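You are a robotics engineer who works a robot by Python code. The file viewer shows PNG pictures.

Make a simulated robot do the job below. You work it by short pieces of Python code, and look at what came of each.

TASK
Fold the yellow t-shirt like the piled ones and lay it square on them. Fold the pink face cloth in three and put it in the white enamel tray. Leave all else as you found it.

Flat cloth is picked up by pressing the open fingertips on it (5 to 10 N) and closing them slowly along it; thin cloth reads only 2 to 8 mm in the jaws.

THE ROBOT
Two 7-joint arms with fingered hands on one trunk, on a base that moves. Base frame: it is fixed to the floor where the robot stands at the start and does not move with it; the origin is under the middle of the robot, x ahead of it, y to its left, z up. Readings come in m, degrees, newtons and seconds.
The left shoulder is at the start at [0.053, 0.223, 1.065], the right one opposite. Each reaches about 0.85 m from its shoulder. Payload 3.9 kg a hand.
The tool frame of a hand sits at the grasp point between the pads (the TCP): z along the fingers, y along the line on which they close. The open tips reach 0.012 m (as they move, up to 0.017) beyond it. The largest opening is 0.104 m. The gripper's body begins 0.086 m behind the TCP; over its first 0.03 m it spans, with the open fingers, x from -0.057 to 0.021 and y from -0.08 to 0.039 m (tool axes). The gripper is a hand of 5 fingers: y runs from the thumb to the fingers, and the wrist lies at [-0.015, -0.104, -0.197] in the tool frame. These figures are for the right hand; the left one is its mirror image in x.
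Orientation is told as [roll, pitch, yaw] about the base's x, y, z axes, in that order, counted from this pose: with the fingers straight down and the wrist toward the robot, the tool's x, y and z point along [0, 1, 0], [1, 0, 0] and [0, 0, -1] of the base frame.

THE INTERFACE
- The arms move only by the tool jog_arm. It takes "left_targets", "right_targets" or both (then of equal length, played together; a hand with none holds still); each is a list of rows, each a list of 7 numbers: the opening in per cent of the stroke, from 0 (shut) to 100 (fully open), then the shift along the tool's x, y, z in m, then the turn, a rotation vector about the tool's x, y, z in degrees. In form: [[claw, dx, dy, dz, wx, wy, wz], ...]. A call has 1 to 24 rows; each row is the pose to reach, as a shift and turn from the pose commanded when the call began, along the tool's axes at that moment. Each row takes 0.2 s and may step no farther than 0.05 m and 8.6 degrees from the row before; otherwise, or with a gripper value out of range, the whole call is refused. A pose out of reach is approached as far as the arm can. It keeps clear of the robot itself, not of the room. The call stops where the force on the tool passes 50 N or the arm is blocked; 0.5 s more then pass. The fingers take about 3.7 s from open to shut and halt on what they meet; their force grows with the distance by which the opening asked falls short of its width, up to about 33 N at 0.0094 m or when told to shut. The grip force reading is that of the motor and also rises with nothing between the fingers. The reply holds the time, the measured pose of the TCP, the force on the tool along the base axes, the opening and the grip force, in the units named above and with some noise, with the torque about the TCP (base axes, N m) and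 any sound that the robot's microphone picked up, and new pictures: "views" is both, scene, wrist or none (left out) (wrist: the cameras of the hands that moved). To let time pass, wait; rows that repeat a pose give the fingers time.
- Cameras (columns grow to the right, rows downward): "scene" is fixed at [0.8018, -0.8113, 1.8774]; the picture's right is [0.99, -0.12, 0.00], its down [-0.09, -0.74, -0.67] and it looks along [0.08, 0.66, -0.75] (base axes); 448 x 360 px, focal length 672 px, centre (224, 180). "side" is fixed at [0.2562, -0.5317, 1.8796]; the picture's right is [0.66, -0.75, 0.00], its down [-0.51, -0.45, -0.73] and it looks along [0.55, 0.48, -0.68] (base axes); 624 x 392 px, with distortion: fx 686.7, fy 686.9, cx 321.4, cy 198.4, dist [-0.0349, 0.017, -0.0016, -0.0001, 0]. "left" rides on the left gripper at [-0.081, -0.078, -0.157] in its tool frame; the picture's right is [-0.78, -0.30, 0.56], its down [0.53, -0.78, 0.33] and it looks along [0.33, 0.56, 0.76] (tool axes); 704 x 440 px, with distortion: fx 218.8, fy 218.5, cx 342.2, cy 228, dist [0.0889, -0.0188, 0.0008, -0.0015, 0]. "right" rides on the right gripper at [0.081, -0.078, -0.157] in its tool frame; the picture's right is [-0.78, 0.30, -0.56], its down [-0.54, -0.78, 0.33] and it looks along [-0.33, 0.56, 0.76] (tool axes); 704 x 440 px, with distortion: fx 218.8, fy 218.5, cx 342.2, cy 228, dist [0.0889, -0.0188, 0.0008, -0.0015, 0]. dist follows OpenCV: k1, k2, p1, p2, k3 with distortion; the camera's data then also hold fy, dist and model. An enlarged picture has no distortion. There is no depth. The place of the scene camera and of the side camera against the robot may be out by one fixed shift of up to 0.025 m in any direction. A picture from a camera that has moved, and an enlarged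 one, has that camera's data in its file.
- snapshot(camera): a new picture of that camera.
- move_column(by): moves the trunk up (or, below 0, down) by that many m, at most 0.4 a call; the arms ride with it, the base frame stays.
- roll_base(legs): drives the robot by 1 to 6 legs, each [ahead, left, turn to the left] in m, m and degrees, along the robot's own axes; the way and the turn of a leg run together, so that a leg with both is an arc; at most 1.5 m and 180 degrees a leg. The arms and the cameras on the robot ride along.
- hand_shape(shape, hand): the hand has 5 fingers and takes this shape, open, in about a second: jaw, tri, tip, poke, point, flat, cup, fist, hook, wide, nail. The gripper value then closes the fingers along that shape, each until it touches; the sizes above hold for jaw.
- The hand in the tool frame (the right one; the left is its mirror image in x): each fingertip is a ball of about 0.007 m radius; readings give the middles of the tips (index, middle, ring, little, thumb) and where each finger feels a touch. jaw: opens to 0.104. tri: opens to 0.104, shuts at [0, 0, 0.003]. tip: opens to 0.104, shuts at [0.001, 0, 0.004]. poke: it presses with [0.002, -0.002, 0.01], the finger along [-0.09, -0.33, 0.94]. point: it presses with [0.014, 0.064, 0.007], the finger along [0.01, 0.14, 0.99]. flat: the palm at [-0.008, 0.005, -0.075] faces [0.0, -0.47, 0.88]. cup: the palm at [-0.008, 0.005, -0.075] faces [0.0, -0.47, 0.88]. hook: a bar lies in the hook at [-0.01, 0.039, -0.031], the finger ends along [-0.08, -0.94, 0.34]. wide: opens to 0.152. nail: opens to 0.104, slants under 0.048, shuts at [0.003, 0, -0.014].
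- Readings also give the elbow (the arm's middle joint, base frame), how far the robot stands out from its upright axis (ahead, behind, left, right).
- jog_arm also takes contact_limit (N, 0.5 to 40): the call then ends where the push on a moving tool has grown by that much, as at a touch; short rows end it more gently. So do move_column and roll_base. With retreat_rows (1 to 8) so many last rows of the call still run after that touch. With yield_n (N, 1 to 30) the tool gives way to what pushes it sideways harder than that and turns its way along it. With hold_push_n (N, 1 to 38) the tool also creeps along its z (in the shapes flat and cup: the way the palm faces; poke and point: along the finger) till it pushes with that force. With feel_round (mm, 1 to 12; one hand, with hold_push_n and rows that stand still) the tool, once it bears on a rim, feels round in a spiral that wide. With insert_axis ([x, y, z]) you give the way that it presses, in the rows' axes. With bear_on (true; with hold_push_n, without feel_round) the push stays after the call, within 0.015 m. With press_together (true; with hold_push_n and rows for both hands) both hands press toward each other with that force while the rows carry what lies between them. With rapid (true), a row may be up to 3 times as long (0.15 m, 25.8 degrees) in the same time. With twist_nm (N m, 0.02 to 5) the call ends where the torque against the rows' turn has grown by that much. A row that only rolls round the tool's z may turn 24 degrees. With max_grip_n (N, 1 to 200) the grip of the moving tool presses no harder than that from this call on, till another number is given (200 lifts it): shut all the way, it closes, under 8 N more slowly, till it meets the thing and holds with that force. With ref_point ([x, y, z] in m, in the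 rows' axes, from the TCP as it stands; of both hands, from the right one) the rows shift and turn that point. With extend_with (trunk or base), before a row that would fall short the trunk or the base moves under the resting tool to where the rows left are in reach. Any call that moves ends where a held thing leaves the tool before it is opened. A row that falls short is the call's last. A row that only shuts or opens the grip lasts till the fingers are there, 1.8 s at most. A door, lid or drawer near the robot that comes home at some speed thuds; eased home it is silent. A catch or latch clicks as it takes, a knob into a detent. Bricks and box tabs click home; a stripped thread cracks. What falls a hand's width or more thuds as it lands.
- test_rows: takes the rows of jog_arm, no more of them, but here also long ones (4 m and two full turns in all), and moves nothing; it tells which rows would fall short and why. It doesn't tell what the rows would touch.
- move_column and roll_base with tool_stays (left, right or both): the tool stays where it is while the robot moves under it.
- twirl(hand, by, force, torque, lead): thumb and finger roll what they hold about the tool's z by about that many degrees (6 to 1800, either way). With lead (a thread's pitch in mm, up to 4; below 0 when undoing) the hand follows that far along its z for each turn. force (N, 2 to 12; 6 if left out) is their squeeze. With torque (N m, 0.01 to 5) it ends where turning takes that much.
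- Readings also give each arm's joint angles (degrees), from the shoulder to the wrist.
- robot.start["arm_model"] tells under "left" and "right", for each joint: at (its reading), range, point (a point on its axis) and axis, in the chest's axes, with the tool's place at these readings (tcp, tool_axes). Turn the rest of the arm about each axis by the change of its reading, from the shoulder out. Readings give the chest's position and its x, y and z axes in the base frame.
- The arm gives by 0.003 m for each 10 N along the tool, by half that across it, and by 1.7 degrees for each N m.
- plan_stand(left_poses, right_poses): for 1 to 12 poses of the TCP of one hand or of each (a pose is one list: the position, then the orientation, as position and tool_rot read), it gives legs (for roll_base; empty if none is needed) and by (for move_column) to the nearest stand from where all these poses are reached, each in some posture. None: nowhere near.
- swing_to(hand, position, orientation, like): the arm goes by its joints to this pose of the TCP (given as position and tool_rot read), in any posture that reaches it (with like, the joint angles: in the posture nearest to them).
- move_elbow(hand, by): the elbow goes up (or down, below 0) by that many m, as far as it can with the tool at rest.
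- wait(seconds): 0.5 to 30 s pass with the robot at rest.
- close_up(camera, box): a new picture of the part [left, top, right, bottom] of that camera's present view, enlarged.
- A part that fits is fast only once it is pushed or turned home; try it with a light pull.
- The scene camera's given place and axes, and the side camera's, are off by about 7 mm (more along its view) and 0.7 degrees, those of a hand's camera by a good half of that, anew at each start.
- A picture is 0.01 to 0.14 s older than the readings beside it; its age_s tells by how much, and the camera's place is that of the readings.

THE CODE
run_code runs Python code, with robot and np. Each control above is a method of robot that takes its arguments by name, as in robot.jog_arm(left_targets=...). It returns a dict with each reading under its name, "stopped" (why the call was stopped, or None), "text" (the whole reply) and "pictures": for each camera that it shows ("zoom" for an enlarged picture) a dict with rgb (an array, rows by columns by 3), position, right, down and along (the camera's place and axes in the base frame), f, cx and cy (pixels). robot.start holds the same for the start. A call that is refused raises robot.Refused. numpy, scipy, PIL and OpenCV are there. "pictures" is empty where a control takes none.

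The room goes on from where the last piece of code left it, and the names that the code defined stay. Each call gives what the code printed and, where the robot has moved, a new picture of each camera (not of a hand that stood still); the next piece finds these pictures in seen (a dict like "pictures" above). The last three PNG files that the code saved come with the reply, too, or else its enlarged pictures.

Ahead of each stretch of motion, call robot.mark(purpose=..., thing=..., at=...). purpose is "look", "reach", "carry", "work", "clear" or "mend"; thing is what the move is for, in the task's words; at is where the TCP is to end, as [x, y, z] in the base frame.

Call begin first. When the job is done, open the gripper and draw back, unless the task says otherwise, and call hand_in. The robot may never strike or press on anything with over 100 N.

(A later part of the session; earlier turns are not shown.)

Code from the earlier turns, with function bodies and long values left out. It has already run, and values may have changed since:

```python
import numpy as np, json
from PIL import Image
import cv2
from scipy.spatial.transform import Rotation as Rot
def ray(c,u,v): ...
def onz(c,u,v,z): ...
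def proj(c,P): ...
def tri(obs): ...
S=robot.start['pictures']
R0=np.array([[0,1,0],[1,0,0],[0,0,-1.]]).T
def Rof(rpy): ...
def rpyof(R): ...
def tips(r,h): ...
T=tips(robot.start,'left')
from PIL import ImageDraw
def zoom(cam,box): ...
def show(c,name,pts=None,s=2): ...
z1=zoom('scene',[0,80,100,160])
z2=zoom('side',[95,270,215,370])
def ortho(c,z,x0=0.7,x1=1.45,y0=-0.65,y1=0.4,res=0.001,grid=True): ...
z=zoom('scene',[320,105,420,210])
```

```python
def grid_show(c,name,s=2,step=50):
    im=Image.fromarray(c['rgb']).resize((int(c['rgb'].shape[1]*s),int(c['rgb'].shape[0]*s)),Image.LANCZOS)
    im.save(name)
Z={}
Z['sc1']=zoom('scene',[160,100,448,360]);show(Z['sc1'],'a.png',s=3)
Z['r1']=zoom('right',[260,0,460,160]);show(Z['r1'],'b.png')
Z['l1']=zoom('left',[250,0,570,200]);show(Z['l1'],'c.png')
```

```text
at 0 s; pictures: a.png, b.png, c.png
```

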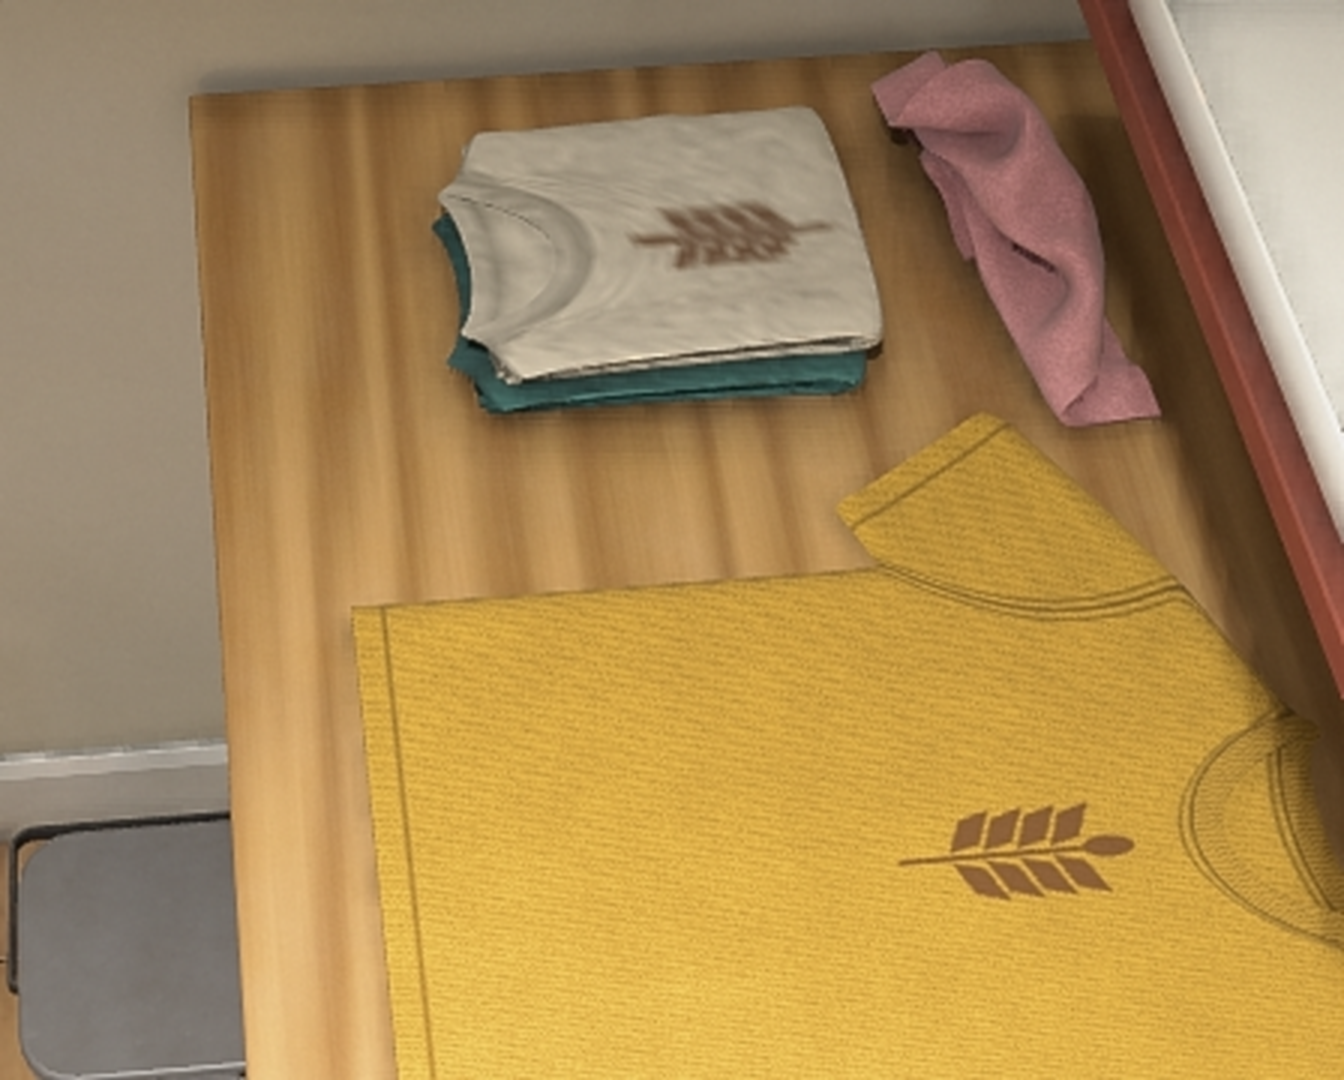

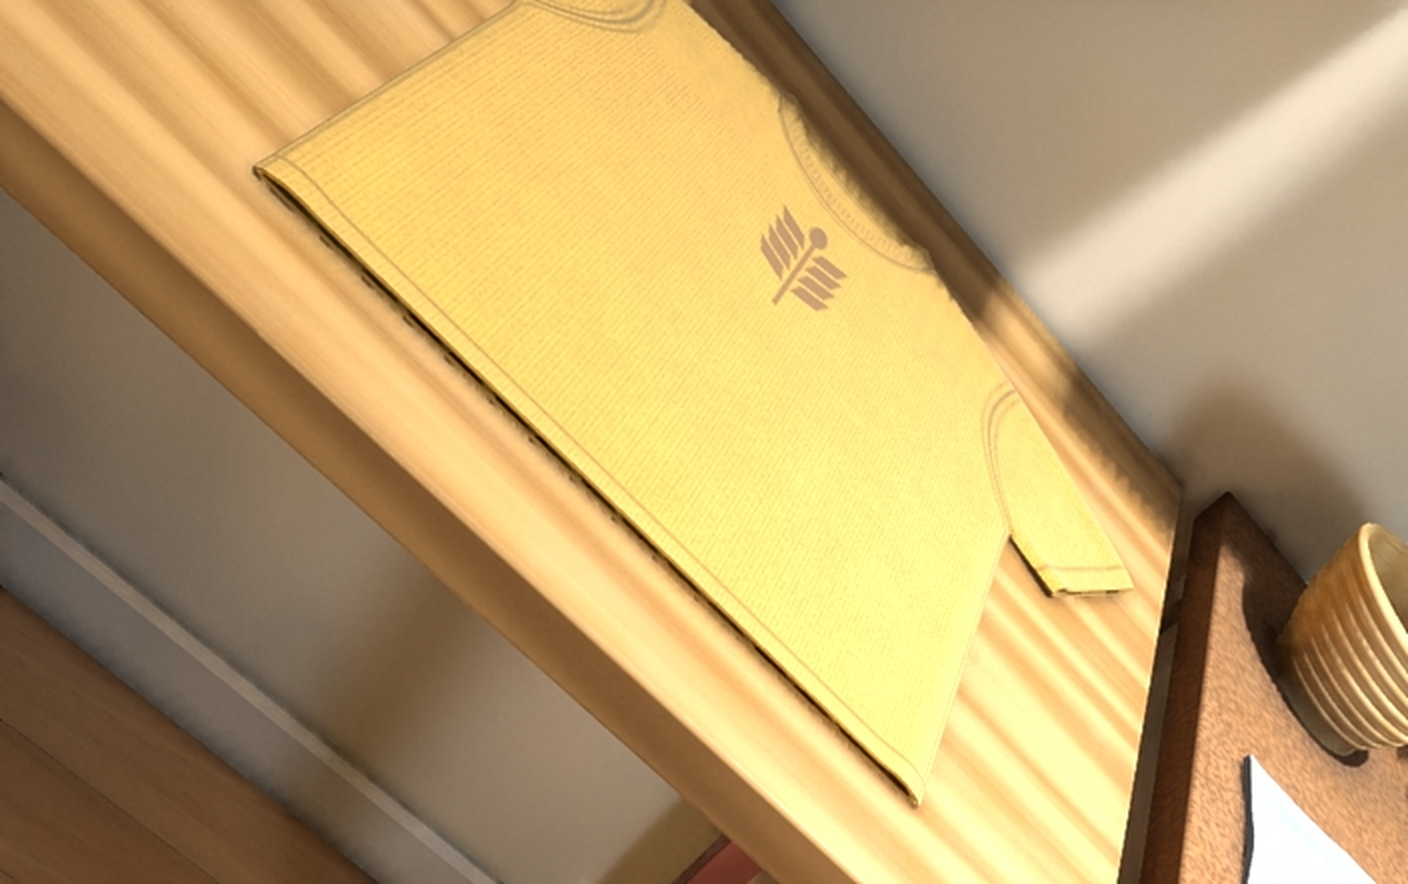

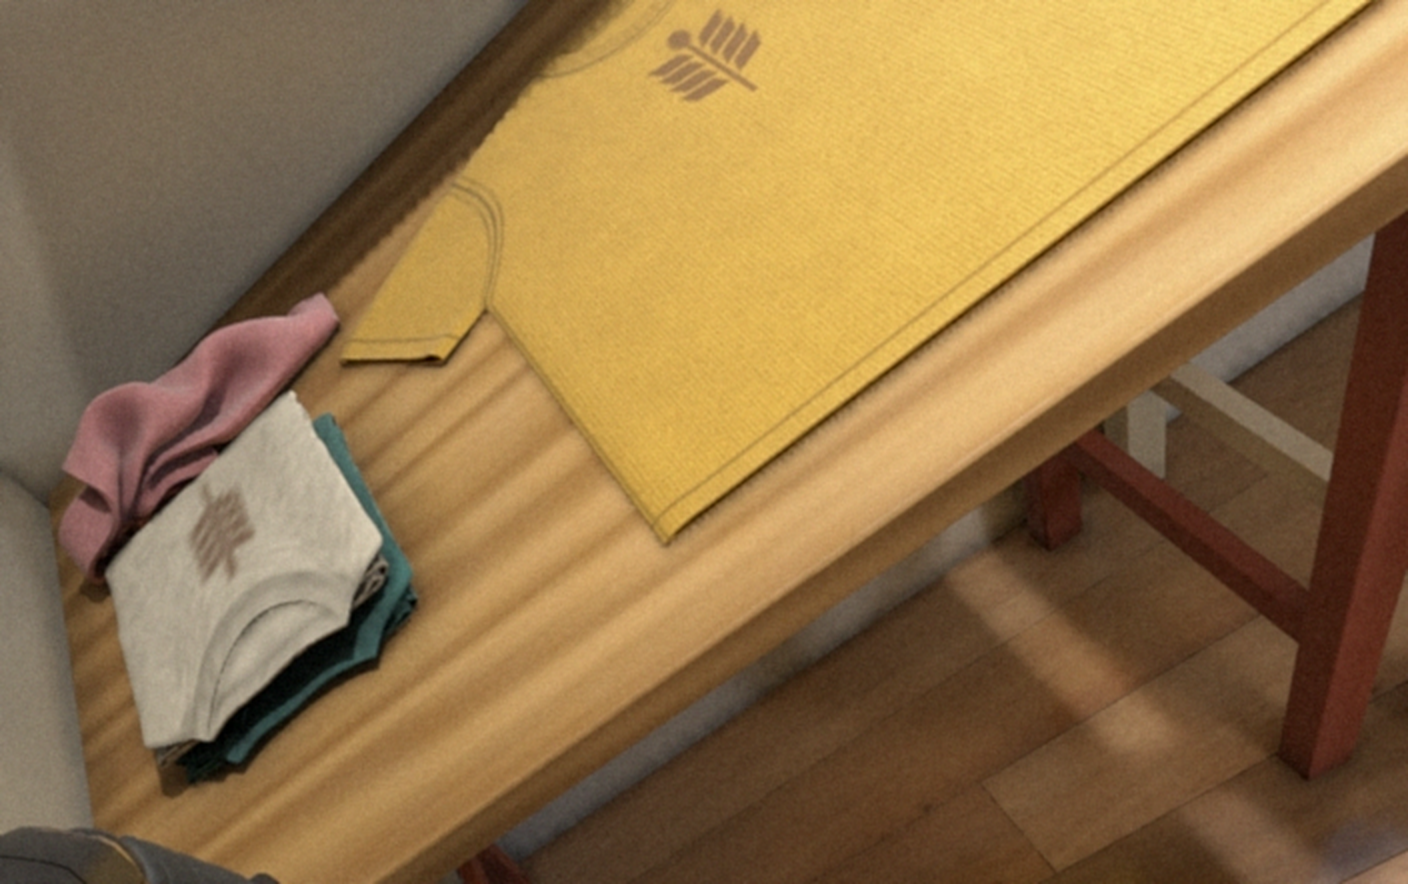

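```python
Z['sc2']=zoom('scene',[348,60,448,160]);show(Z['sc2'],'a.png',s=2)
Z['sd2']=zoom('side',[404,40,624,220]);show(Z['sd2'],'b.png')
Z['sd1']=zoom('side',[324,192,624,392]);show(Z['sd1'],'c.png')
```

```text
at 0 s; pictures: a.png, b.png, c.png
```

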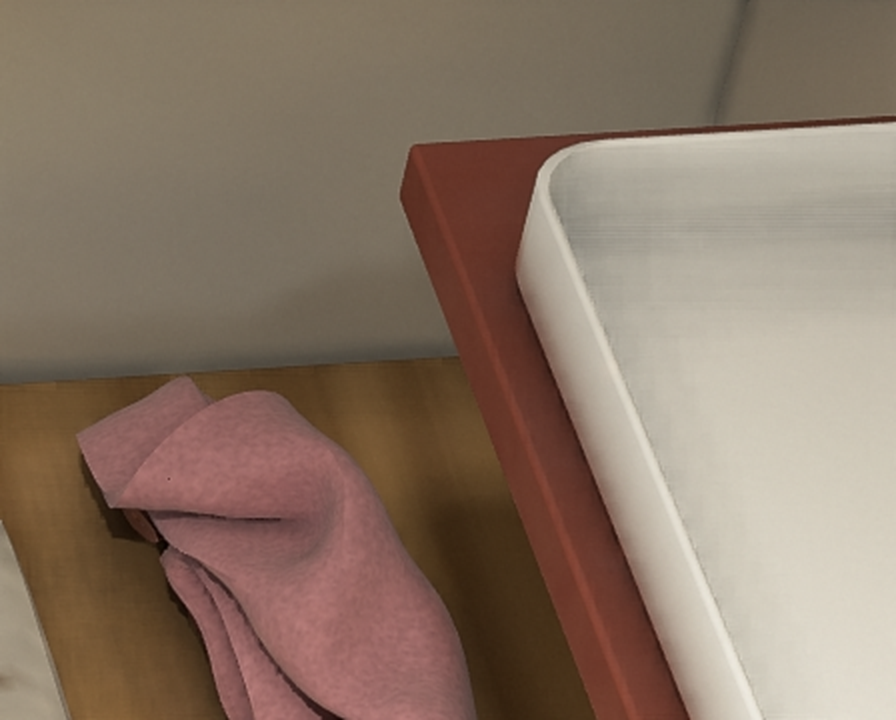

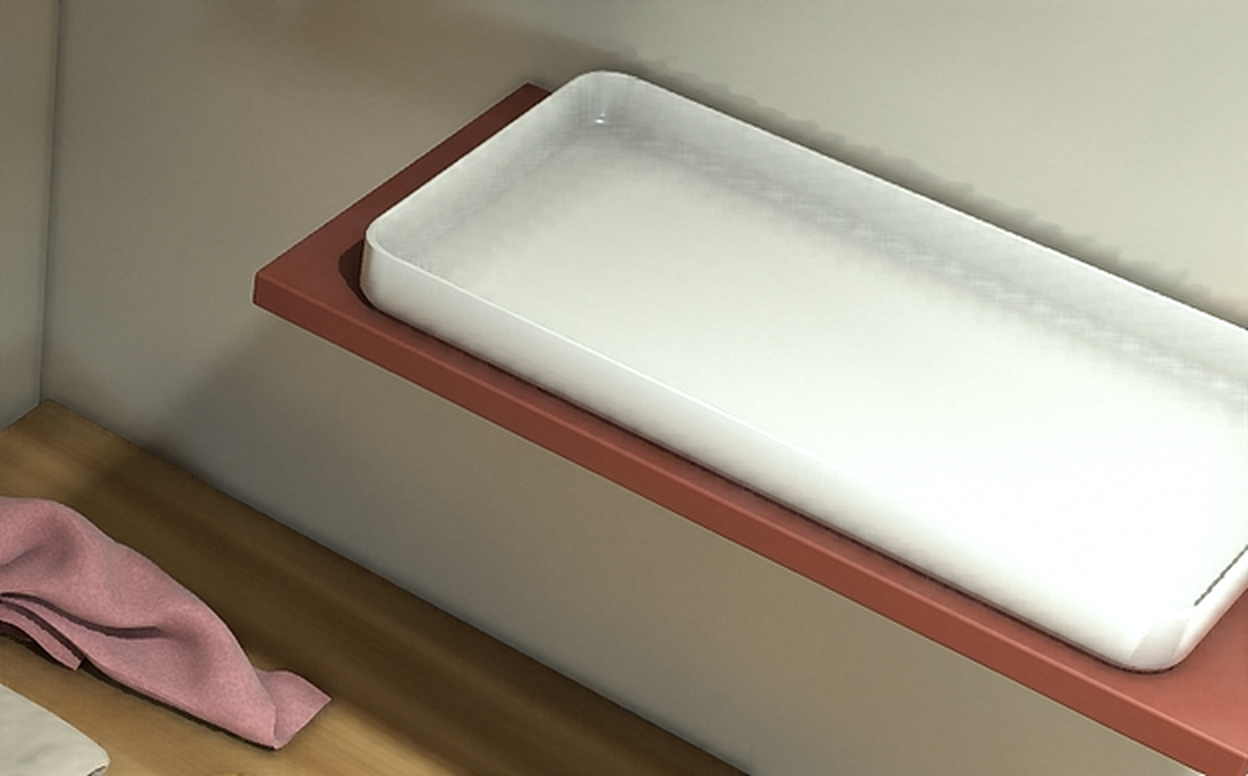

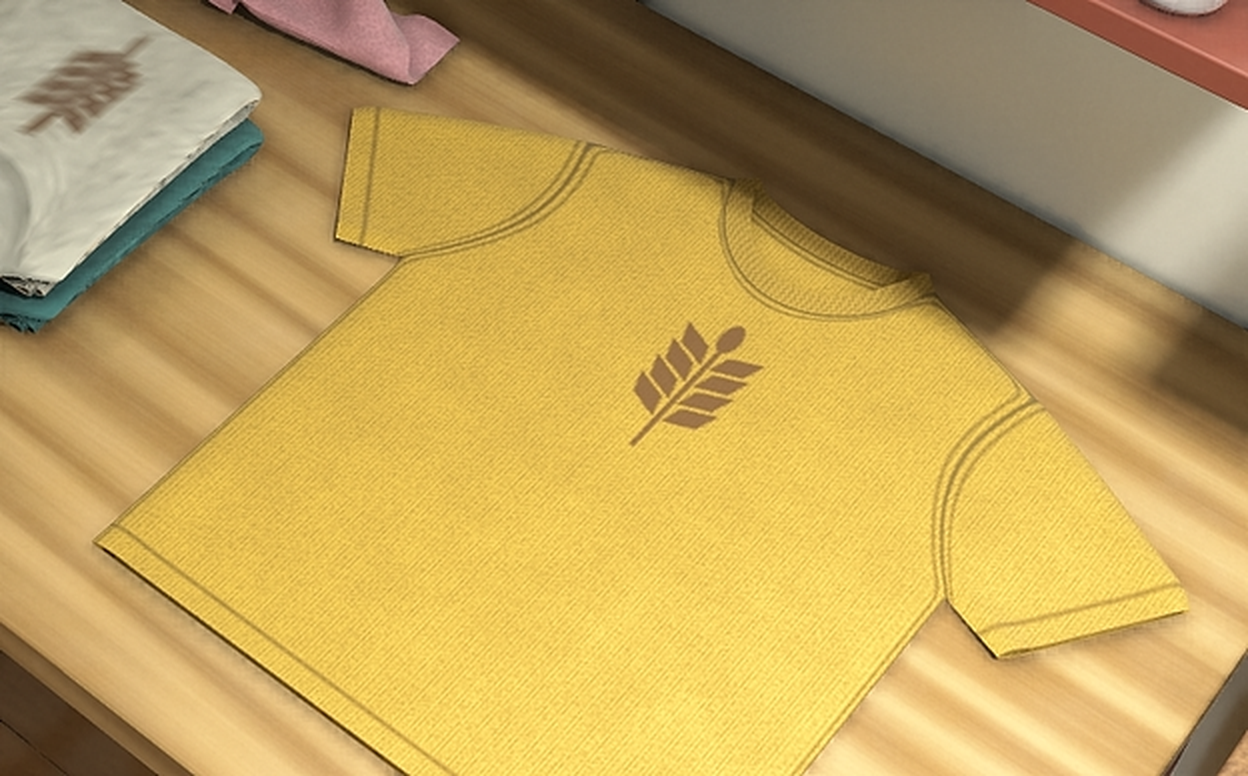

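```python
from scipy.optimize import least_squares
# observation: (camname, camdict, u, v)
def O(n,c,u,v,s=2): return (n,c,u/s,v/s)
sc1,r1,l1,sc2,sd2,sd1=[Z[k] for k in ['sc1','r1','l1','sc2','sd2','sd1']]
pts={
'hemL':[O('scene',sc1,352,607,3),O('right',r1,254,167),O('left',l1,668,541),O('side',sd1,94,541)],
'stem':[O('scene',sc1,898,863,3),O('right',r1,773,303),O('left',l1,757,89),O('side',sd1,631,445)],
'bud':[O('scene',sc1,1110,845,3),O('right',r1,819,238),O('left',l1,679,40),O('side',sd1,731,339)],
'slLtop':[O('scene',sc1,979,412,3),O('left',l1,342,358),O('side',sd1,354,108)],
'slLbot':[O('scene',sc1,836,503,3),O('left',l1,446,359),O('side',sd1,335,238)],
'pitL':[O('scene',sc1,877,568,3),O('left',l1,488,308),O('side',sd1,400,259)],
'pitR':[O('right',r1,1010,533),O('side',sd1,946,597)],
'slRtop':[O('right',r1,1133,588),O('side',sd1,1189,609)],
'slRbot':[O('right',r1,1053,592),O('side',sd1,998,656)],
'tabFL':[O('scene',sc1,190,97,3),O('side',S['side'],381,513)],
'shelfFL':[O('scene',sc2,414,146),O('side',sd2,256,274)],
'shelfFLb':[O('scene',sc2,400,198),O('side',sd2,253,303)],
'pinkC':[O('scene',sc1,1161,416,3),O('side',sd1,459,41),O('left',l1,321,293)],
'tabBL':[O('side',sd2,48,400),O('left',l1,50,500)],
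}
known=[(T[4],O('scene',z1,97,632)),(T[0],O('scene',z1,655,607)),(T[4],O('side',z2,385,695)),(T[0],O('side',z2,853,358))]
names=['scene','side','left','right']
def adj(c,p):
    c=dict(c);Rm=Rot.from_rotvec(p[3:6]).as_matrix()
    c['position']=np.array(c['position'])+p[:3]
    for k in ['right','down','along']: c[k]=Rm@np.array(c[k])
    return c
def adjh(c,p):
    # offsets in camera axes (for hand cams): p given in zoom-independent axes
    A=np.stack([c['right'],c['down'],c['along']],1)
    return adj(c,np.r_[A@p[:3],A@p[3:6]])
def cam(n,c,x):
    i=names.index(n);p=x[6*i:6*i+6].copy()
    if i<2: p[:3]+=x[24:27];return adj(c,p)
    return adjh(c,p)
keys=list(pts)
P0=np.array([tri([(o[1],o[2],o[3]) for o in pts[k]])[0] for k in keys])
flat=['hemL','stem','bud','slLtop','slLbot','pitL','pitR','slRtop','slRbot']
def res(x):
    r=[];P=x[28:].reshape(-1,3)
    for k,p in zip(keys,P):
        for n,c,u,v in pts[k]:
            cc=cam(n,c,x);d=np.linalg.norm(p-cc['position'])
            r+=list((proj(cc,p)[0]-[u,v])/c['f']*d/0.001)
        if k in flat: r.append((p[2]-x[27]-0.005)/0.0015)
        if k in ['tabFL','tabBL']: r.append((p[2]-x[27])/0.002)
    for p,(n,c,u,v) in known:
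        cc=cam(n,c,x);d=np.linalg.norm(p-cc['position'])
        r+=list((proj(cc,p)[0]-[u,v])/c['f']*d/0.0015)
    for i in range(4):
        s=1 if i<2 else 0.55
        r+=list(x[6*i:6*i+3]/(0.005*s))+list(x[6*i+3:6*i+6]/np.radians(0.5*s))
    r+=list(x[24:27]/0.015)
    return np.array(r)
x0=np.r_[np.zeros(27),0.8,P0.ravel()]
sol=least_squares(res,x0);X=sol.x
print(sol.cost,X[:24].reshape(4,6).round(4),X[24:28].round(4))
for k,p in zip(keys,X[28:].reshape(-1,3)): print(k,p.round(4))
def C(n,c): return cam(n,c,X)
Image.fromarray(ortho(C('side',S['side']),X[27]+0.005)).save('c.png')
```

```text
17.53998025571977 [[-0.0006 -0.0033  0.003  -0.0014 -0.0044  0.0032]
 [ 0.0024  0.0047 -0.0034  0.005  -0.0003  0.0052]
 [ 0.0007 -0.0014 -0.0031  0.0053  0.004  -0.0031]
 [-0.0027  0.0009  0.0015 -0.0065 -0.0072 -0.0035]] [ 0.0169  0.0124 -0.0034  0.7815]
hemL [ 0.8876 -0.0109  0.7855]
stem [ 1.1157 -0.1806  0.7865]
bud [ 1.2125 -0.1826  0.7863]
slLtop [1.2181 0.0711 0.7889]
slLbot [1.1313 0.0203 0.7875]
pitL [ 1.1439 -0.0161  0.7852]
pitR [ 1.1372 -0.3468  0.7858]
slRtop [ 1.209  -0.4388  0.7862]
slRbot [ 1.1219 -0.3818  0.787 ]
tabFL [0.833  0.3567 0.7813]
shelfFL [1.2008 0.0672 1.1182]
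shelfFLb [1.2    0.0665 1.1029]
pinkC [1.3092 0.0596 0.7877]
tabBL [1.423  0.3447 0.7808]
at 0 s; pictures: c.png
```

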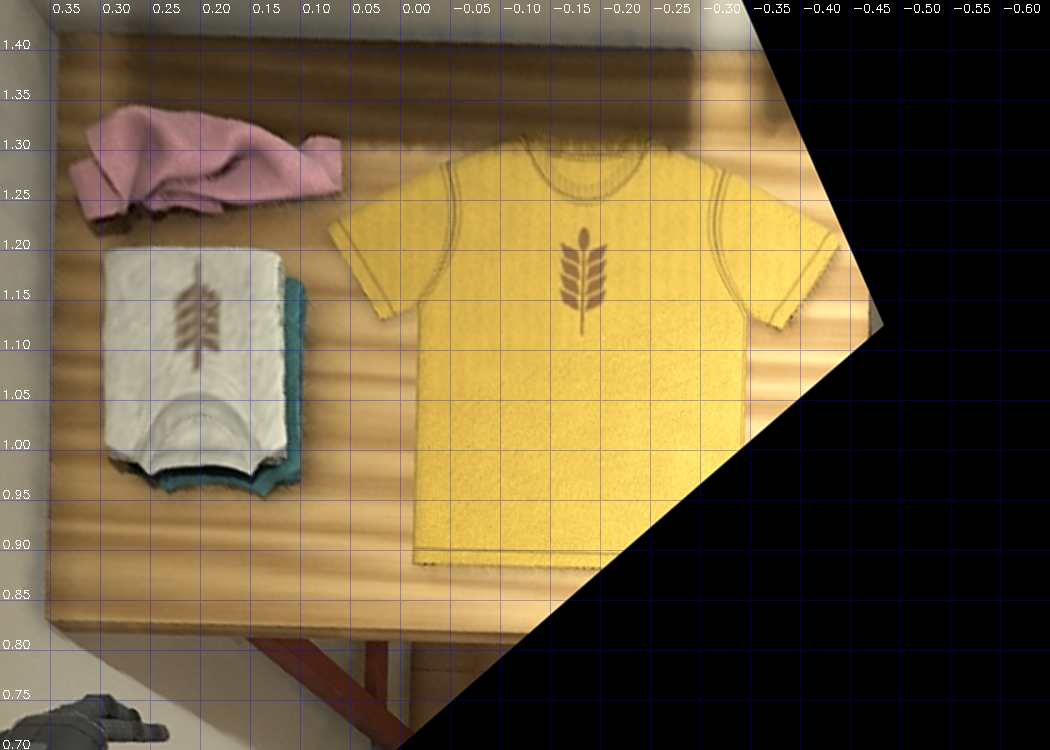

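```python
ZT=X[27]
def t2(*obs): return tri([(C(n,c),u/s,v/s) for n,c,u,v,s in obs])
pa=zoom('side',[255,205,355,285]);pb=zoom('scene',[222,135,342,205]);pc=zoom('left',[250,60,370,190])
print('collar tip L',t2(('side',pa,307,358,2),('scene',pb,59,190,2),('left',pc,607,762,2)))
print('collar tip R',t2(('side',pa,637,582,2),('scene',pb,101,438,2),('left',pc,817,586,2)))
print('shoulder R',t2(('side',pa,853,583,2),('scene',pb,213,515,2),('left',pc,870,458,2)))
print('shoulder L',t2(('side',pa,264,190,2),('scene',pb,132,77,2),('left',pc,508,770,2)))
print('teal tip R',t2(('side',pa,620,669,2),('scene',pb,76,492,2),('left',pc,862,630,2)))
print('teal tip L',t2(('side',pa,304,438,2),('scene',pb,47,246,2),('left',pc,652,795,2)))
print('far R',t2(('side',sd1,260,95,2),('scene',pb,852,442,2),('left',pc,733,226,2)))
print('far L',t2(('side',S['side'],651,367,2),('scene',pb,735,33,2),('left',pc,447,497,2)))
print('tray FL rim',t2(('side',sd2,367,232,2),('scene',sc2,545,165,2)))
sd=C('side',sd2)
for nm,u,v,z in [('shelfBL',528,84,1.118),('shelfF',1245,765,1.118),('rimBL',600,71,1.15),('rimFL',367,235,1.15),('rimF',900,480,1.15),('rimFR',1170,615,1.15),('rimR',1247,545,1.15),('rimB',1247,330,1.15)]:
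    print(nm,onz(sd,u/2,v/2,z).round(3))
L=C('left',S['left']);Rr=C('right',S['right'])
print('legFR foot',tri([(L,1092/2,355/2),(Rr,612/2,472/2)]))
print('legFL foot',tri([(L,775/2,520/2),(Rr,315/2,280/2)]))
print('pale leg',tri([(L,1197/2,365/2),(Rr,625/2,522/2)]))
print('pedal',tri([(L,1105/2,825/2),(Rr,205/2,638/2)]))
print('table R edge',onz(C('right',r1),1180/2,485/2,ZT),onz(C('right',r1),1118/2,880/2,ZT))
print('hemR',onz(C('right',r1),918/2,800/2,ZT+0.005))
fl=ortho(Rr,0.0,x0=-0.2,x1=1.5,y0=-1.2,y1=0.6,res=0.002,grid=False)
fl2=ortho(L,0.0,x0=-0.2,x1=1.5,y0=-1.2,y1=0.6,res=0.002,grid=False)
def addgrid(im,x0,x1,y0,y1,res,st=0.1):
    im=im.copy()
    for x in np.arange(np.ceil(x0/st)*st,x1,st):
        r=int(round((x1-x)/res));cv2.line(im,(0,r),(im.shape[1],r),(0,0,255),1);cv2.putText(im,'%.1f'%x,(2,r-2),0,0.4,(255,255,255),1)
    for y in np.arange(np.ceil(y0/st)*st,y1,st):
        q=int(round((y1-y)/res));cv2.line(im,(q,0),(q,im.shape[0]),(0,0,255),1);cv2.putText(im,'%.1f'%y,(q+2,12),0,0.4,(255,255,255),1)
    return im
Image.fromarray(addgrid(fl,-0.2,1.5,-1.2,0.6,0.002)).save('a.png')
Image.fromarray(addgrid(fl2,-0.2,1.5,-1.2,0.6,0.002)).save('b.png')
```

```text
collar tip L (array([0.9593, 0.2326, 0.8134]), [0.0004, 0.0011, 0.0015])
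collar tip R (array([0.9594, 0.135 , 0.8117]), [0.0003, 0.0011, 0.0012])
shoulder R (array([0.9859, 0.0976, 0.8173]), [0.0005, 0.0008, 0.0013])
shoulder L (array([0.9859, 0.2709, 0.8202]), [0.0004, 0.0012, 0.0014])
teal tip R (array([0.9521, 0.1333, 0.7914]), [0.0002, 0.0012, 0.0012])
teal tip L (array([0.9555, 0.2308, 0.7924]), [0.0005, 0.0016, 0.002])
far R (array([1.1684, 0.1032, 0.8182]), [0.0008, 0.0008, 0.0012])
far L (array([1.1701, 0.2679, 0.8204]), [0.0024, 0.0006, 0.0029])
tray FL rim (array([1.2131, 0.0208, 1.1525]), [0.002, 0.002])
shelfBL [1.416 0.061 1.118]
shelfF [ 1.185 -0.386  1.118]
rimBL [1.4   0.018 1.15 ]
rimFL [1.217 0.024 1.15 ]
rimF [ 1.213 -0.227  1.15 ]
rimFR [ 1.206 -0.339  1.15 ]
rimR [ 1.264 -0.344  1.15 ]
rimB [ 1.398 -0.289  1.15 ]
legFR foot (array([ 0.9736, -0.4382, -0.0392]), [0.0042, 0.0042])
legFL foot (array([ 0.9911,  0.3438, -0.0301]), [0.0022, 0.0022])
pale leg (array([ 0.8654, -0.5391, -0.0578]), [0.0084, 0.0084])
pedal (array([0.3131, 0.0473, 0.0437]), [0.0372, 0.0372])
table R edge [ 1.40447931 -0.46971756  0.78149464] [ 0.9610242  -0.46476772  0.78149464]
hemR [ 0.88071748 -0.33856061  0.78649464]
at 0 s; pictures: a.png, b.png
```

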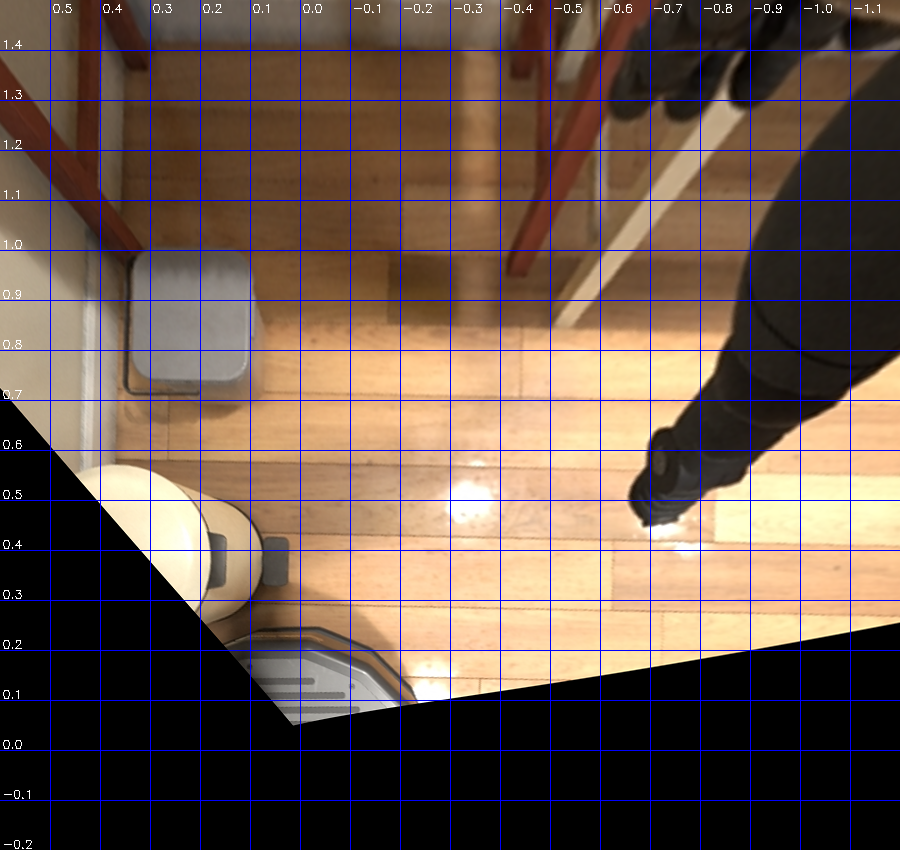

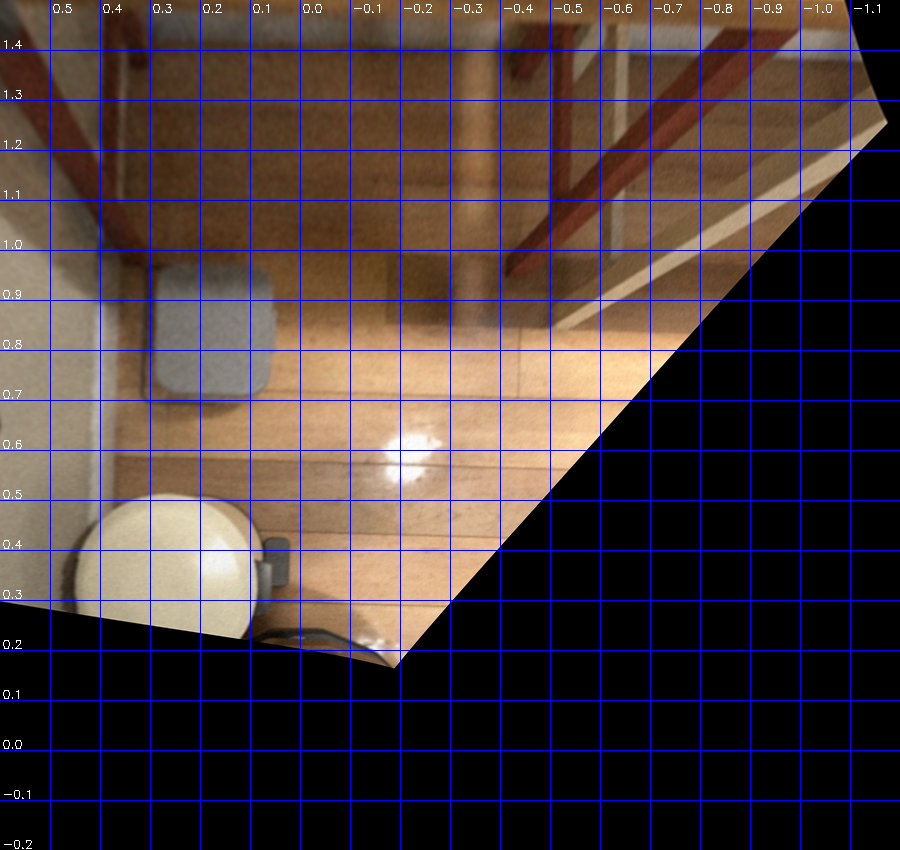

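```python
import time
AM=robot.start['arm_model']
def fk(h,q):
    m=AM[h];Rm=np.eye(3);t=np.zeros(3);P=[];A=[]
    for i in range(7):
        a=np.array(m['axis'][i]);a=a/np.linalg.norm(a);p=np.array(m['point'][i])
        P.append(Rm@p+t);A.append(Rm@a)
        Ri=Rot.from_rotvec(a*np.radians(q[i]-m['at'][i])).as_matrix()
        t=t+Rm@(p-Ri@p);Rm=Rm@Ri
    return Rm@np.array(m['tcp'])+t,Rm@np.array(m['tool_axes']).T,np.array(P),np.array(A)
def chest(bx,by,hd,dz=0,pitch=8.65,dx=0.0168):
    Rz=Rot.from_euler('z',hd,degrees=True).as_matrix()
    return np.array([bx,by,1.07+dz])+Rz@[dx,0,0],Rz@Rot.from_euler('y',pitch,degrees=True).as_matrix()
def ik(h,ch,p,Rt,q0=None,iters=80):
    cp,cR=ch;pt=cR.T@(np.array(p)-cp);Rt=cR.T@Rt
    rg=np.array(AM[h]['range']);q=np.array(AM[h]['at'] if q0 is None else q0,float)
    for it in range(iters):
        t,Rm,P,A=fk(h,q)
        e=np.r_[pt-t,0.25*Rot.from_matrix(Rt@Rm.T).as_rotvec()]
        if np.linalg.norm(e)<2e-4: break
        J=np.vstack([np.cross(A,t-P).T,0.25*A.T])
        w=np.ones(7)
        for _ in range(3):
            Jw=J*w;dq=w*(Jw.T@np.linalg.solve(Jw@Jw.T+1e-4*np.eye(6),e))
            dq=np.degrees(dq);hit=((q<=rg[:,0]+1)&(dq<0))|((q>=rg[:,1]-1)&(dq>0))
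            if not hit.any():break
            w[hit]=0
        dq*=min(1,12/np.abs(dq).max()) if np.abs(dq).max()>0 else 1
        q=np.clip(q+dq,rg[:,0]+1,rg[:,1]-1)
    t,Rm,P,A=fk(h,q)
    return q,np.linalg.norm(e),P@cR.T+cp
for h in ['left','right']:
    t,Rm,P,A=fk(h,AM[h]['at']);print(h,np.linalg.norm(P[3]-P[1]),np.linalg.norm(P[5]-P[3]))
print(robot.plan_stand(left_poses=[[0.905,-0.262,0.795,0,0,90]],right_poses=[[1.285,-0.272,0.795,0,0,90]])['text'])
print(robot.plan_stand(left_poses=[[0.88,0.0,1.12,0,-20,0],[1.2,0,0.8,0,0,0]],right_poses=[[0.88,-0.38,1.12,0,-20,0],[1.2,-0.38,0.8,0,0,0]])['text'])
print(robot.plan_stand(left_poses=[[0.96,0.25,1.04,0,0,0],[1.16,0.25,0.84,0,0,0]],right_poses=[[0.96,0.12,1.04,0,0,45],[1.16,0.12,0.84,0,0,45]])['text'])
print(robot.plan_stand(left_poses=[[1.3,-0.03,1.15,0,-30,0]],right_poses=[[1.3,-0.29,1.15,0,-30,0]])['text'])
```

```text
left 0.3282041590230081 0.3029748834474567
right 0.32824170972013905 0.303070750815713
legs: [[0.6, -0.3, 0.0], [0.0, 0.0, 15.0]]
by: -0.1
legs: [[0.6, -0.225, 0.0]]
by: -0.1
legs: [[0.6, -0.225, 0.0], [0.0, 0.0, 30.0]]
by: -0.1
legs: [[0.6, -0.225, 0.0]]
by: 0.0
at 0 s; pictures: scene, side
```

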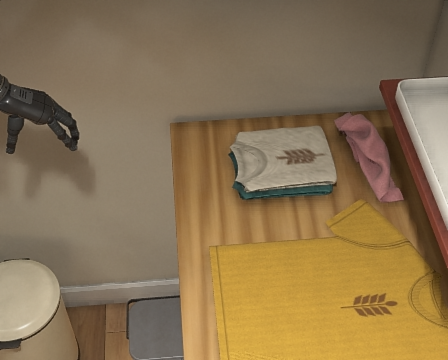

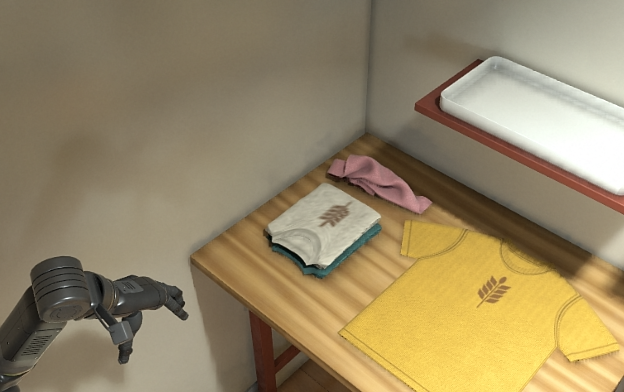

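```python
rng=np.random.default_rng(0)
def sols(h,ch,p,Rt,n=14):
    rg=np.array(AM[h]['range']);out=[]
    for i in range(n):
        q0=np.array([rng.uniform(0,110),rng.uniform(0,80),rng.uniform(-80,30),rng.uniform(30,130),rng.uniform(-60,120),rng.uniform(-100,-20),rng.uniform(-60,100)])
        q,e,P=ik(h,ch,p,Rt,q0,iters=50)
        if e<1e-3: out.append((np.min(np.minimum(q-rg[:,0],rg[:,1]-q)),q,P))
    out.sort(key=lambda a:-a[0]);return out
def rep(h,ch,p,rpy,n=10):
    s=sols(h,ch,p,Rof(rpy),n)
    if not s: return 'NONE'
    m,q,P=s[0];return 'm%3d q%s el%s'%(m,q.round().astype(int),P[3].round(2))
poses=[('A0','left',[0.905,-0.262,0.795],[0,0,90]),('A0','right',[1.283,-0.272,0.795],[0,0,90]),
('A1','left',[0.88,0,1.11],[0,-30,0]),('A1','right',[0.88,-0.38,1.11],[0,-30,0]),
('A2','left',[1.19,0,0.81],[0,0,0]),('A2','right',[1.19,-0.38,0.81],[0,0,0]),
('B0','left',[0.955,0,0.795],[0,0,0]),('B0','right',[0.87,-0.3,0.795],[0,0,0])]
for st in [(0.6,-0.42,35,0),(0.58,-0.36,25,0),(0.48,-0.29,0,0),(0.45,-0.29,0,0.1)]:
    print(st);ch=chest(*st)
    for nm,h,p,r in poses: print('  ',nm,h,rep(h,ch,p,r))
```

```text
(0.6, -0.42, 35, 0)
   A0 left m  1 q[  99   -9 -103  105   80 -114  169] el[ 0.82 -0.08  1.06]
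   A0 right m 50 q[ 79  42 -66  60  98 -64 -45] el[ 1.09 -0.6   0.99]
   A1 left m 18 q[ 90  67 -43 125  82 -62  27] el[0.46 0.12 1.06]
   A1 right NONE
   A2 left m 25 q[ 89   2 -77  35  77 -53  -5] el[ 0.78 -0.02  1.02]
   A2 right m 27 q[ 87  61 -87 117  45 -88  93] el[ 1.07 -0.7   1.03]
   B0 left m 36 q[ 69  46 -65 107  58 -64  22] el[0.56 0.1  0.95]
   B0 right m  3 q[ 101    5 -109  138   70 -112  168] el[ 1.05 -0.39  1.07]
(0.58, -0.36, 25, 0)
   A0 left NONE
   A0 right m 40 q[ 92  30 -90  43 121 -62 -62] el[ 1.05 -0.55  1.03]
   A1 left m  7 q[ 73  55 -13 137  72 -90  37] el[0.59 0.18 1.  ]
   A1 right NONE
   A2 left m 40 q[ 89  17 -81  57  69 -54  17] el[0.79 0.07 1.01]
   A2 right m 28 q[ 76  54 -72 110  41 -86  78] el[ 1.01 -0.69  0.99]
   B0 left m 25 q[ 79  56 -81 119  53 -61  44] el[0.6  0.18 1.  ]
   B0 right m  1 q[  -2  -17  -49  143  -61 -113   27] el[ 0.64 -0.46  0.76]
(0.48, -0.29, 0, 0)
   A0 left m  1 q[ 125  -12 -134   91  118  -83  171] el[ 0.82 -0.15  1.19]
   A0 right NONE
   A1 left m  1 q[101  83 -44 143  71 -84  58] el[0.59 0.26 1.08]
   A1 right m  4 q[ 129   36  -74  140   65 -107   96] el[ 0.77 -0.69  1.21]
   A2 left m 53 q[ 81  36 -65  62  56 -61  26] el[0.8  0.11 0.99]
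   A2 right m 38 q[ 84  15 -71  60  45 -67  45] el[ 0.85 -0.58  0.99]
   B0 left m 20 q[ 28  47 -15 123  37 -88  33] el[0.63 0.17 0.86]
   B0 right m 15 q[ 88  20 -97 128  41 -99 106] el[ 0.84 -0.61  1.01]
(0.45, -0.29, 0, 0.1)
   A0 left m  2 q[  83    0 -101   77   70 -112  169] el[ 0.82 -0.08  1.07]
   A0 right NONE
   A1 left NONE
   A1 right NONE
   A2 left m 36 q[ 68  19 -34  39  35 -54   6] el[0.78 0.03 1.02]
   A2 right m 28 q[ 79   5 -75  35  46 -50  38] el[ 0.82 -0.52  1.06]
   B0 left m 34 q[ 51  61 -63 110  34 -58  56] el[0.63 0.21 1.04]
   B0 right m 23 q[ 69  22 -94 116  22 -92  95] el[ 0.77 -0.62  1.01]
at 0 s; pictures: none, as the robot has not moved
```

```python
for st in [(0.54,-0.42,35,0),(0.55,-0.47,45,0),(0.5,-0.45,40,0)]:
    print(st);ch=chest(*st)
    for yaw in [60,75,90]:
        print('  ',yaw,'L',rep('left',ch,[0.905,-0.262,0.795],[0,0,yaw]),' R',rep('right',ch,[1.283,-0.272,0.795],[0,0,yaw]))
for st in [(0.40,-0.29,0,0),(0.40,-0.29,0,0.1),(0.42,-0.32,10,0)]:
    print(st);ch=chest(*st)
    for pit in [-15,-35,-55]:
        print('  ',pit,'L',rep('left',ch,[0.88,0,1.11],[0,pit,-15]),' R',rep('right',ch,[0.88,-0.38,1.11],[0,pit,0]))
z=zoom('right',[420,60,704,300]);show(z,'a.png')
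```

```text
(0.54, -0.42, 35, 0)
   60 L m 14 q[ 103   -7 -106  105   65 -100  138] el[ 0.75 -0.07  1.08]  R m 54 q[ 78  39 -60  57  76 -58 -14] el[ 1.03 -0.58  0.98]
   75 L m 10 q[ 103  -11 -106   99   73 -104  149] el[ 0.76 -0.09  1.08]  R m 43 q[ 74  31 -39  46  72 -70 -40] el[ 1.02 -0.55  0.96]
   90 L m  5 q[ 101  -13 -105   91   78 -110  159] el[ 0.77 -0.1   1.07]  R m 25 q[ 79  23 -27  27  67 -79 -66] el[ 1.02 -0.5   0.98]
(0.55, -0.47, 45, 0)
   60 L m  4 q[  86   -5  -93  103   45 -110  117] el[ 0.69 -0.08  0.99]  R m 59 q[ 75  50 -61  66  75 -56  -4] el[ 1.06 -0.61  0.98]
   75 L m 11 q[ 103  -12 -106   97   68 -101  139] el[ 0.71 -0.11  1.08]  R m 55 q[ 80  49 -68  58  93 -56 -29] el[ 1.07 -0.6   1.  ]
   90 L m  2 q[  95  -14 -100   90   67 -113  147] el[ 0.72 -0.12  1.04]  R m 43 q[ 84  45 -73  46 107 -63 -53] el[ 1.07 -0.57  1.01]
(0.5, -0.45, 40, 0)
   60 L m 13 q[  99   -9 -103   94   59  -98  124] el[ 0.69 -0.09  1.06]  R m 39 q[ 74  32 -36  41  62 -64 -26] el[ 0.99 -0.54  0.96]
   75 L m  1 q[  88  -12  -93   87   52 -113  129] el[ 0.69 -0.11  1.01]  R m 20 q[ 84  29 -51  22  84 -65 -52] el[ 1.   -0.51  1.  ]
   90 L m  5 q[  97  -17 -102   79   70 -109  144] el[ 0.71 -0.13  1.05]  R NONE
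(0.4, -0.29, 0, 0)
   -15 L m 28 q[113  72 -64 115  85 -79  31] el[0.57 0.24 1.1 ]  R m  2 q[ 107   29  -56  117   59 -113   70] el[ 0.74 -0.66  1.12]
   -35 L m 15 q[ 58  44   7 129  58 -96  19] el[0.64 0.17 0.93]  R m 12 q[124  38 -82 132  48 -97  89] el[ 0.7  -0.7   1.18]
   -55 L m  6 q[ 39 107 -21 138   5 -25 103] el[0.42 0.25 1.15]  R m  2 q[  77   23  -50  142   -5 -109   52] el[ 0.74 -0.63  0.96]
(0.4, -0.29, 0, 0.1)
   -15 L m 18 q[ 59  67 -19 125  69 -81  29] el[0.57 0.23 1.09]  R m  9 q[  99   34  -67  127   50 -105   79] el[ 0.74 -0.68  1.18]
   -35 L m  8 q[ 49  93 -31 136  48 -37  54] el[0.46 0.26 1.18]  R m  5 q[  83   32  -63  139   17 -110   73] el[ 0.73 -0.67  1.1 ]
   -55 L m  4 q[-17  73  28 139  10 -27  67] el[0.43 0.25 1.08]  R NONE
(0.42, -0.32, 10, 0)
   -15 L m 34 q[105  61 -57 110  85 -78  25] el[0.55 0.21 1.09]  R m 13 q[ 133   41  -82  125   76 -102   88] el[ 0.76 -0.69  1.21]
   -35 L m 20 q[111  76 -73 123  75 -48  34] el[0.47 0.24 1.09]  R m  5 q[ 134   41  -88  139   56 -105   99] el[ 0.76 -0.69  1.22]
   -55 L m 12 q[ 45  72 -12 132  49 -36  41] el[0.46 0.23 0.99]  R NONE
at 0 s; pictures: a.png
```

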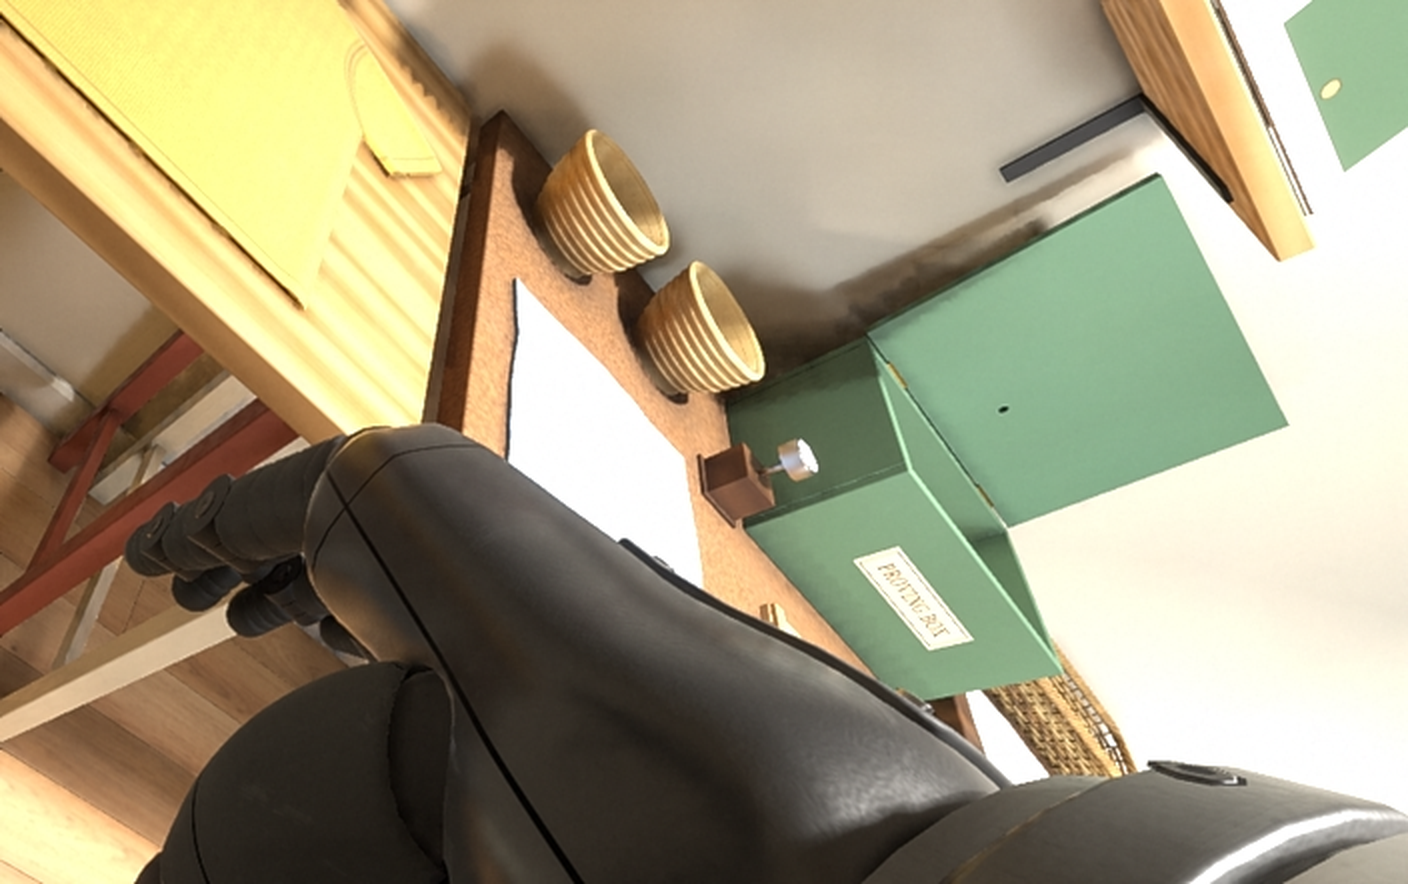

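```python
last=robot.start
def brief(r):
    global last
    last=r
    print('t',r['time'],'stopped:',r['stopped'])
    for h in ['left','right']:
        print(' ',h,r[h+'_position'],r[h+'_tool_rot'],'F',r[h+'_force'],'w',r[h+'_width'],'g',r[h+'_grip_force'],'q',r[h+'_joint angles'],'el',r[h+'_elbow'])
    print('  base',r['robot x, y, heading'],'chest',r['chest position'],'pitch',round(np.degrees(np.arcsin(-r['chest axes'][0][2])),1),'out',r['stands out'],'trunk',r['trunk travel left (down, up)'])
    extra=[k for k in r if k not in robot.start]
    for k in extra: print('  ',k,r[k])
t0=time.time()
robot.mark(purpose='reach',thing='yellow t-shirt',at=[0.586,0.12,0.87])
r=robot.move_column(by=-0.1);brief(r);print(time.time()-t0)
print(r['text'])
```

```text
t 1.6 stopped: the arm was blocked (no touch is felt); the commanded pose is now the measured one
  left [0.5892, 0.12, 0.8861] [0.2, 0.6, 0.0] F [0.2, 0.1, -0.1] w 0.1037 g 0.0 q [80.0, 19.1, -36.2, 103.4, 34.2, -113.9, 42.5] el [0.374, 0.319, 0.872]
  right [0.4586, -0.2412, 0.8369] [0.4, 0.6, 0.1] F [0.1, 0.2, -0.4] w 0.1037 g 0.1 q [64.1, 55.2, -30.0, 135.3, 56.4, -104.1, 54.3] el [0.242, -0.486, 0.874]
  base [-0.0016, 0.0028, 0.1] chest [0.0466, -0.001, 0.9976] pitch 14.9 out [0.67, 0.44, 0.39, 0.56] trunk [-0.12, 0.271]
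   the left forearm leant on something, up to 33 N 
   stops so far 1
0.8322420120239258
time: 1.6
left_position: [0.5892, 0.12, 0.8861]
left_tool_rot: [0.2, 0.6, 0.0]
left_force: [0.2, 0.1, -0.1]
left_ft_torque: [-0.01, 0.01, 0.0]
left_width: 0.1037
left_grip_force: 0.0
left_shape: jaw
left_fingertips: [[-0.0055, 0.0577, 0.0026], [0.0106, 0.0591, 0.0042], [0.0282, 0.0595, 0.0003], [0.0435, 0.0568, -0.0192], [0.0001, -0.059, 0.002]]
left_joint angles: [80.0, 19.1, -36.2, 103.4, 34.2, -113.9, 42.5]
left_elbow: [0.374, 0.319, 0.872]
right_position: [0.4586, -0.2412, 0.8369]
right_tool_rot: [0.4, 0.6, 0.1]
right_force: [0.1, 0.2, -0.4]
right_ft_torque: [-0.03, -0.02, -0.01]
right_width: 0.1037
right_grip_force: 0.1
right_shape: jaw
right_fingertips: [[0.006, 0.058, 0.0035], [-0.0106, 0.0594, 0.0043], [-0.0273, 0.0589, -0.0002], [-0.043, 0.0576, -0.019], [-0.0003, -0.059, 0.0024]]
right_joint angles: [64.1, 55.2, -30.0, 135.3, 56.4, -104.1, 54.3]
right_elbow: [0.242, -0.486, 0.874]
the left forearm leant on something, up to 33 N
trunk travel left (down, up): [-0.12, 0.271]
robot x, y, heading: [-0.0016, 0.0028, 0.1]
stands out: [0.67, 0.44, 0.39, 0.56]
chest position: [0.0466, -0.001, 0.9976]
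chest axes: [[0.9662, 0.0004, -0.2577], [-0.0001, 1.0, 0.0011], [0.2577, -0.001, 0.9662]]
stops so far: 1
stopped: the arm was blocked (no touch is felt); the commanded pose is now the measured one
at 2 s; pictures: scene, right, left, side
```

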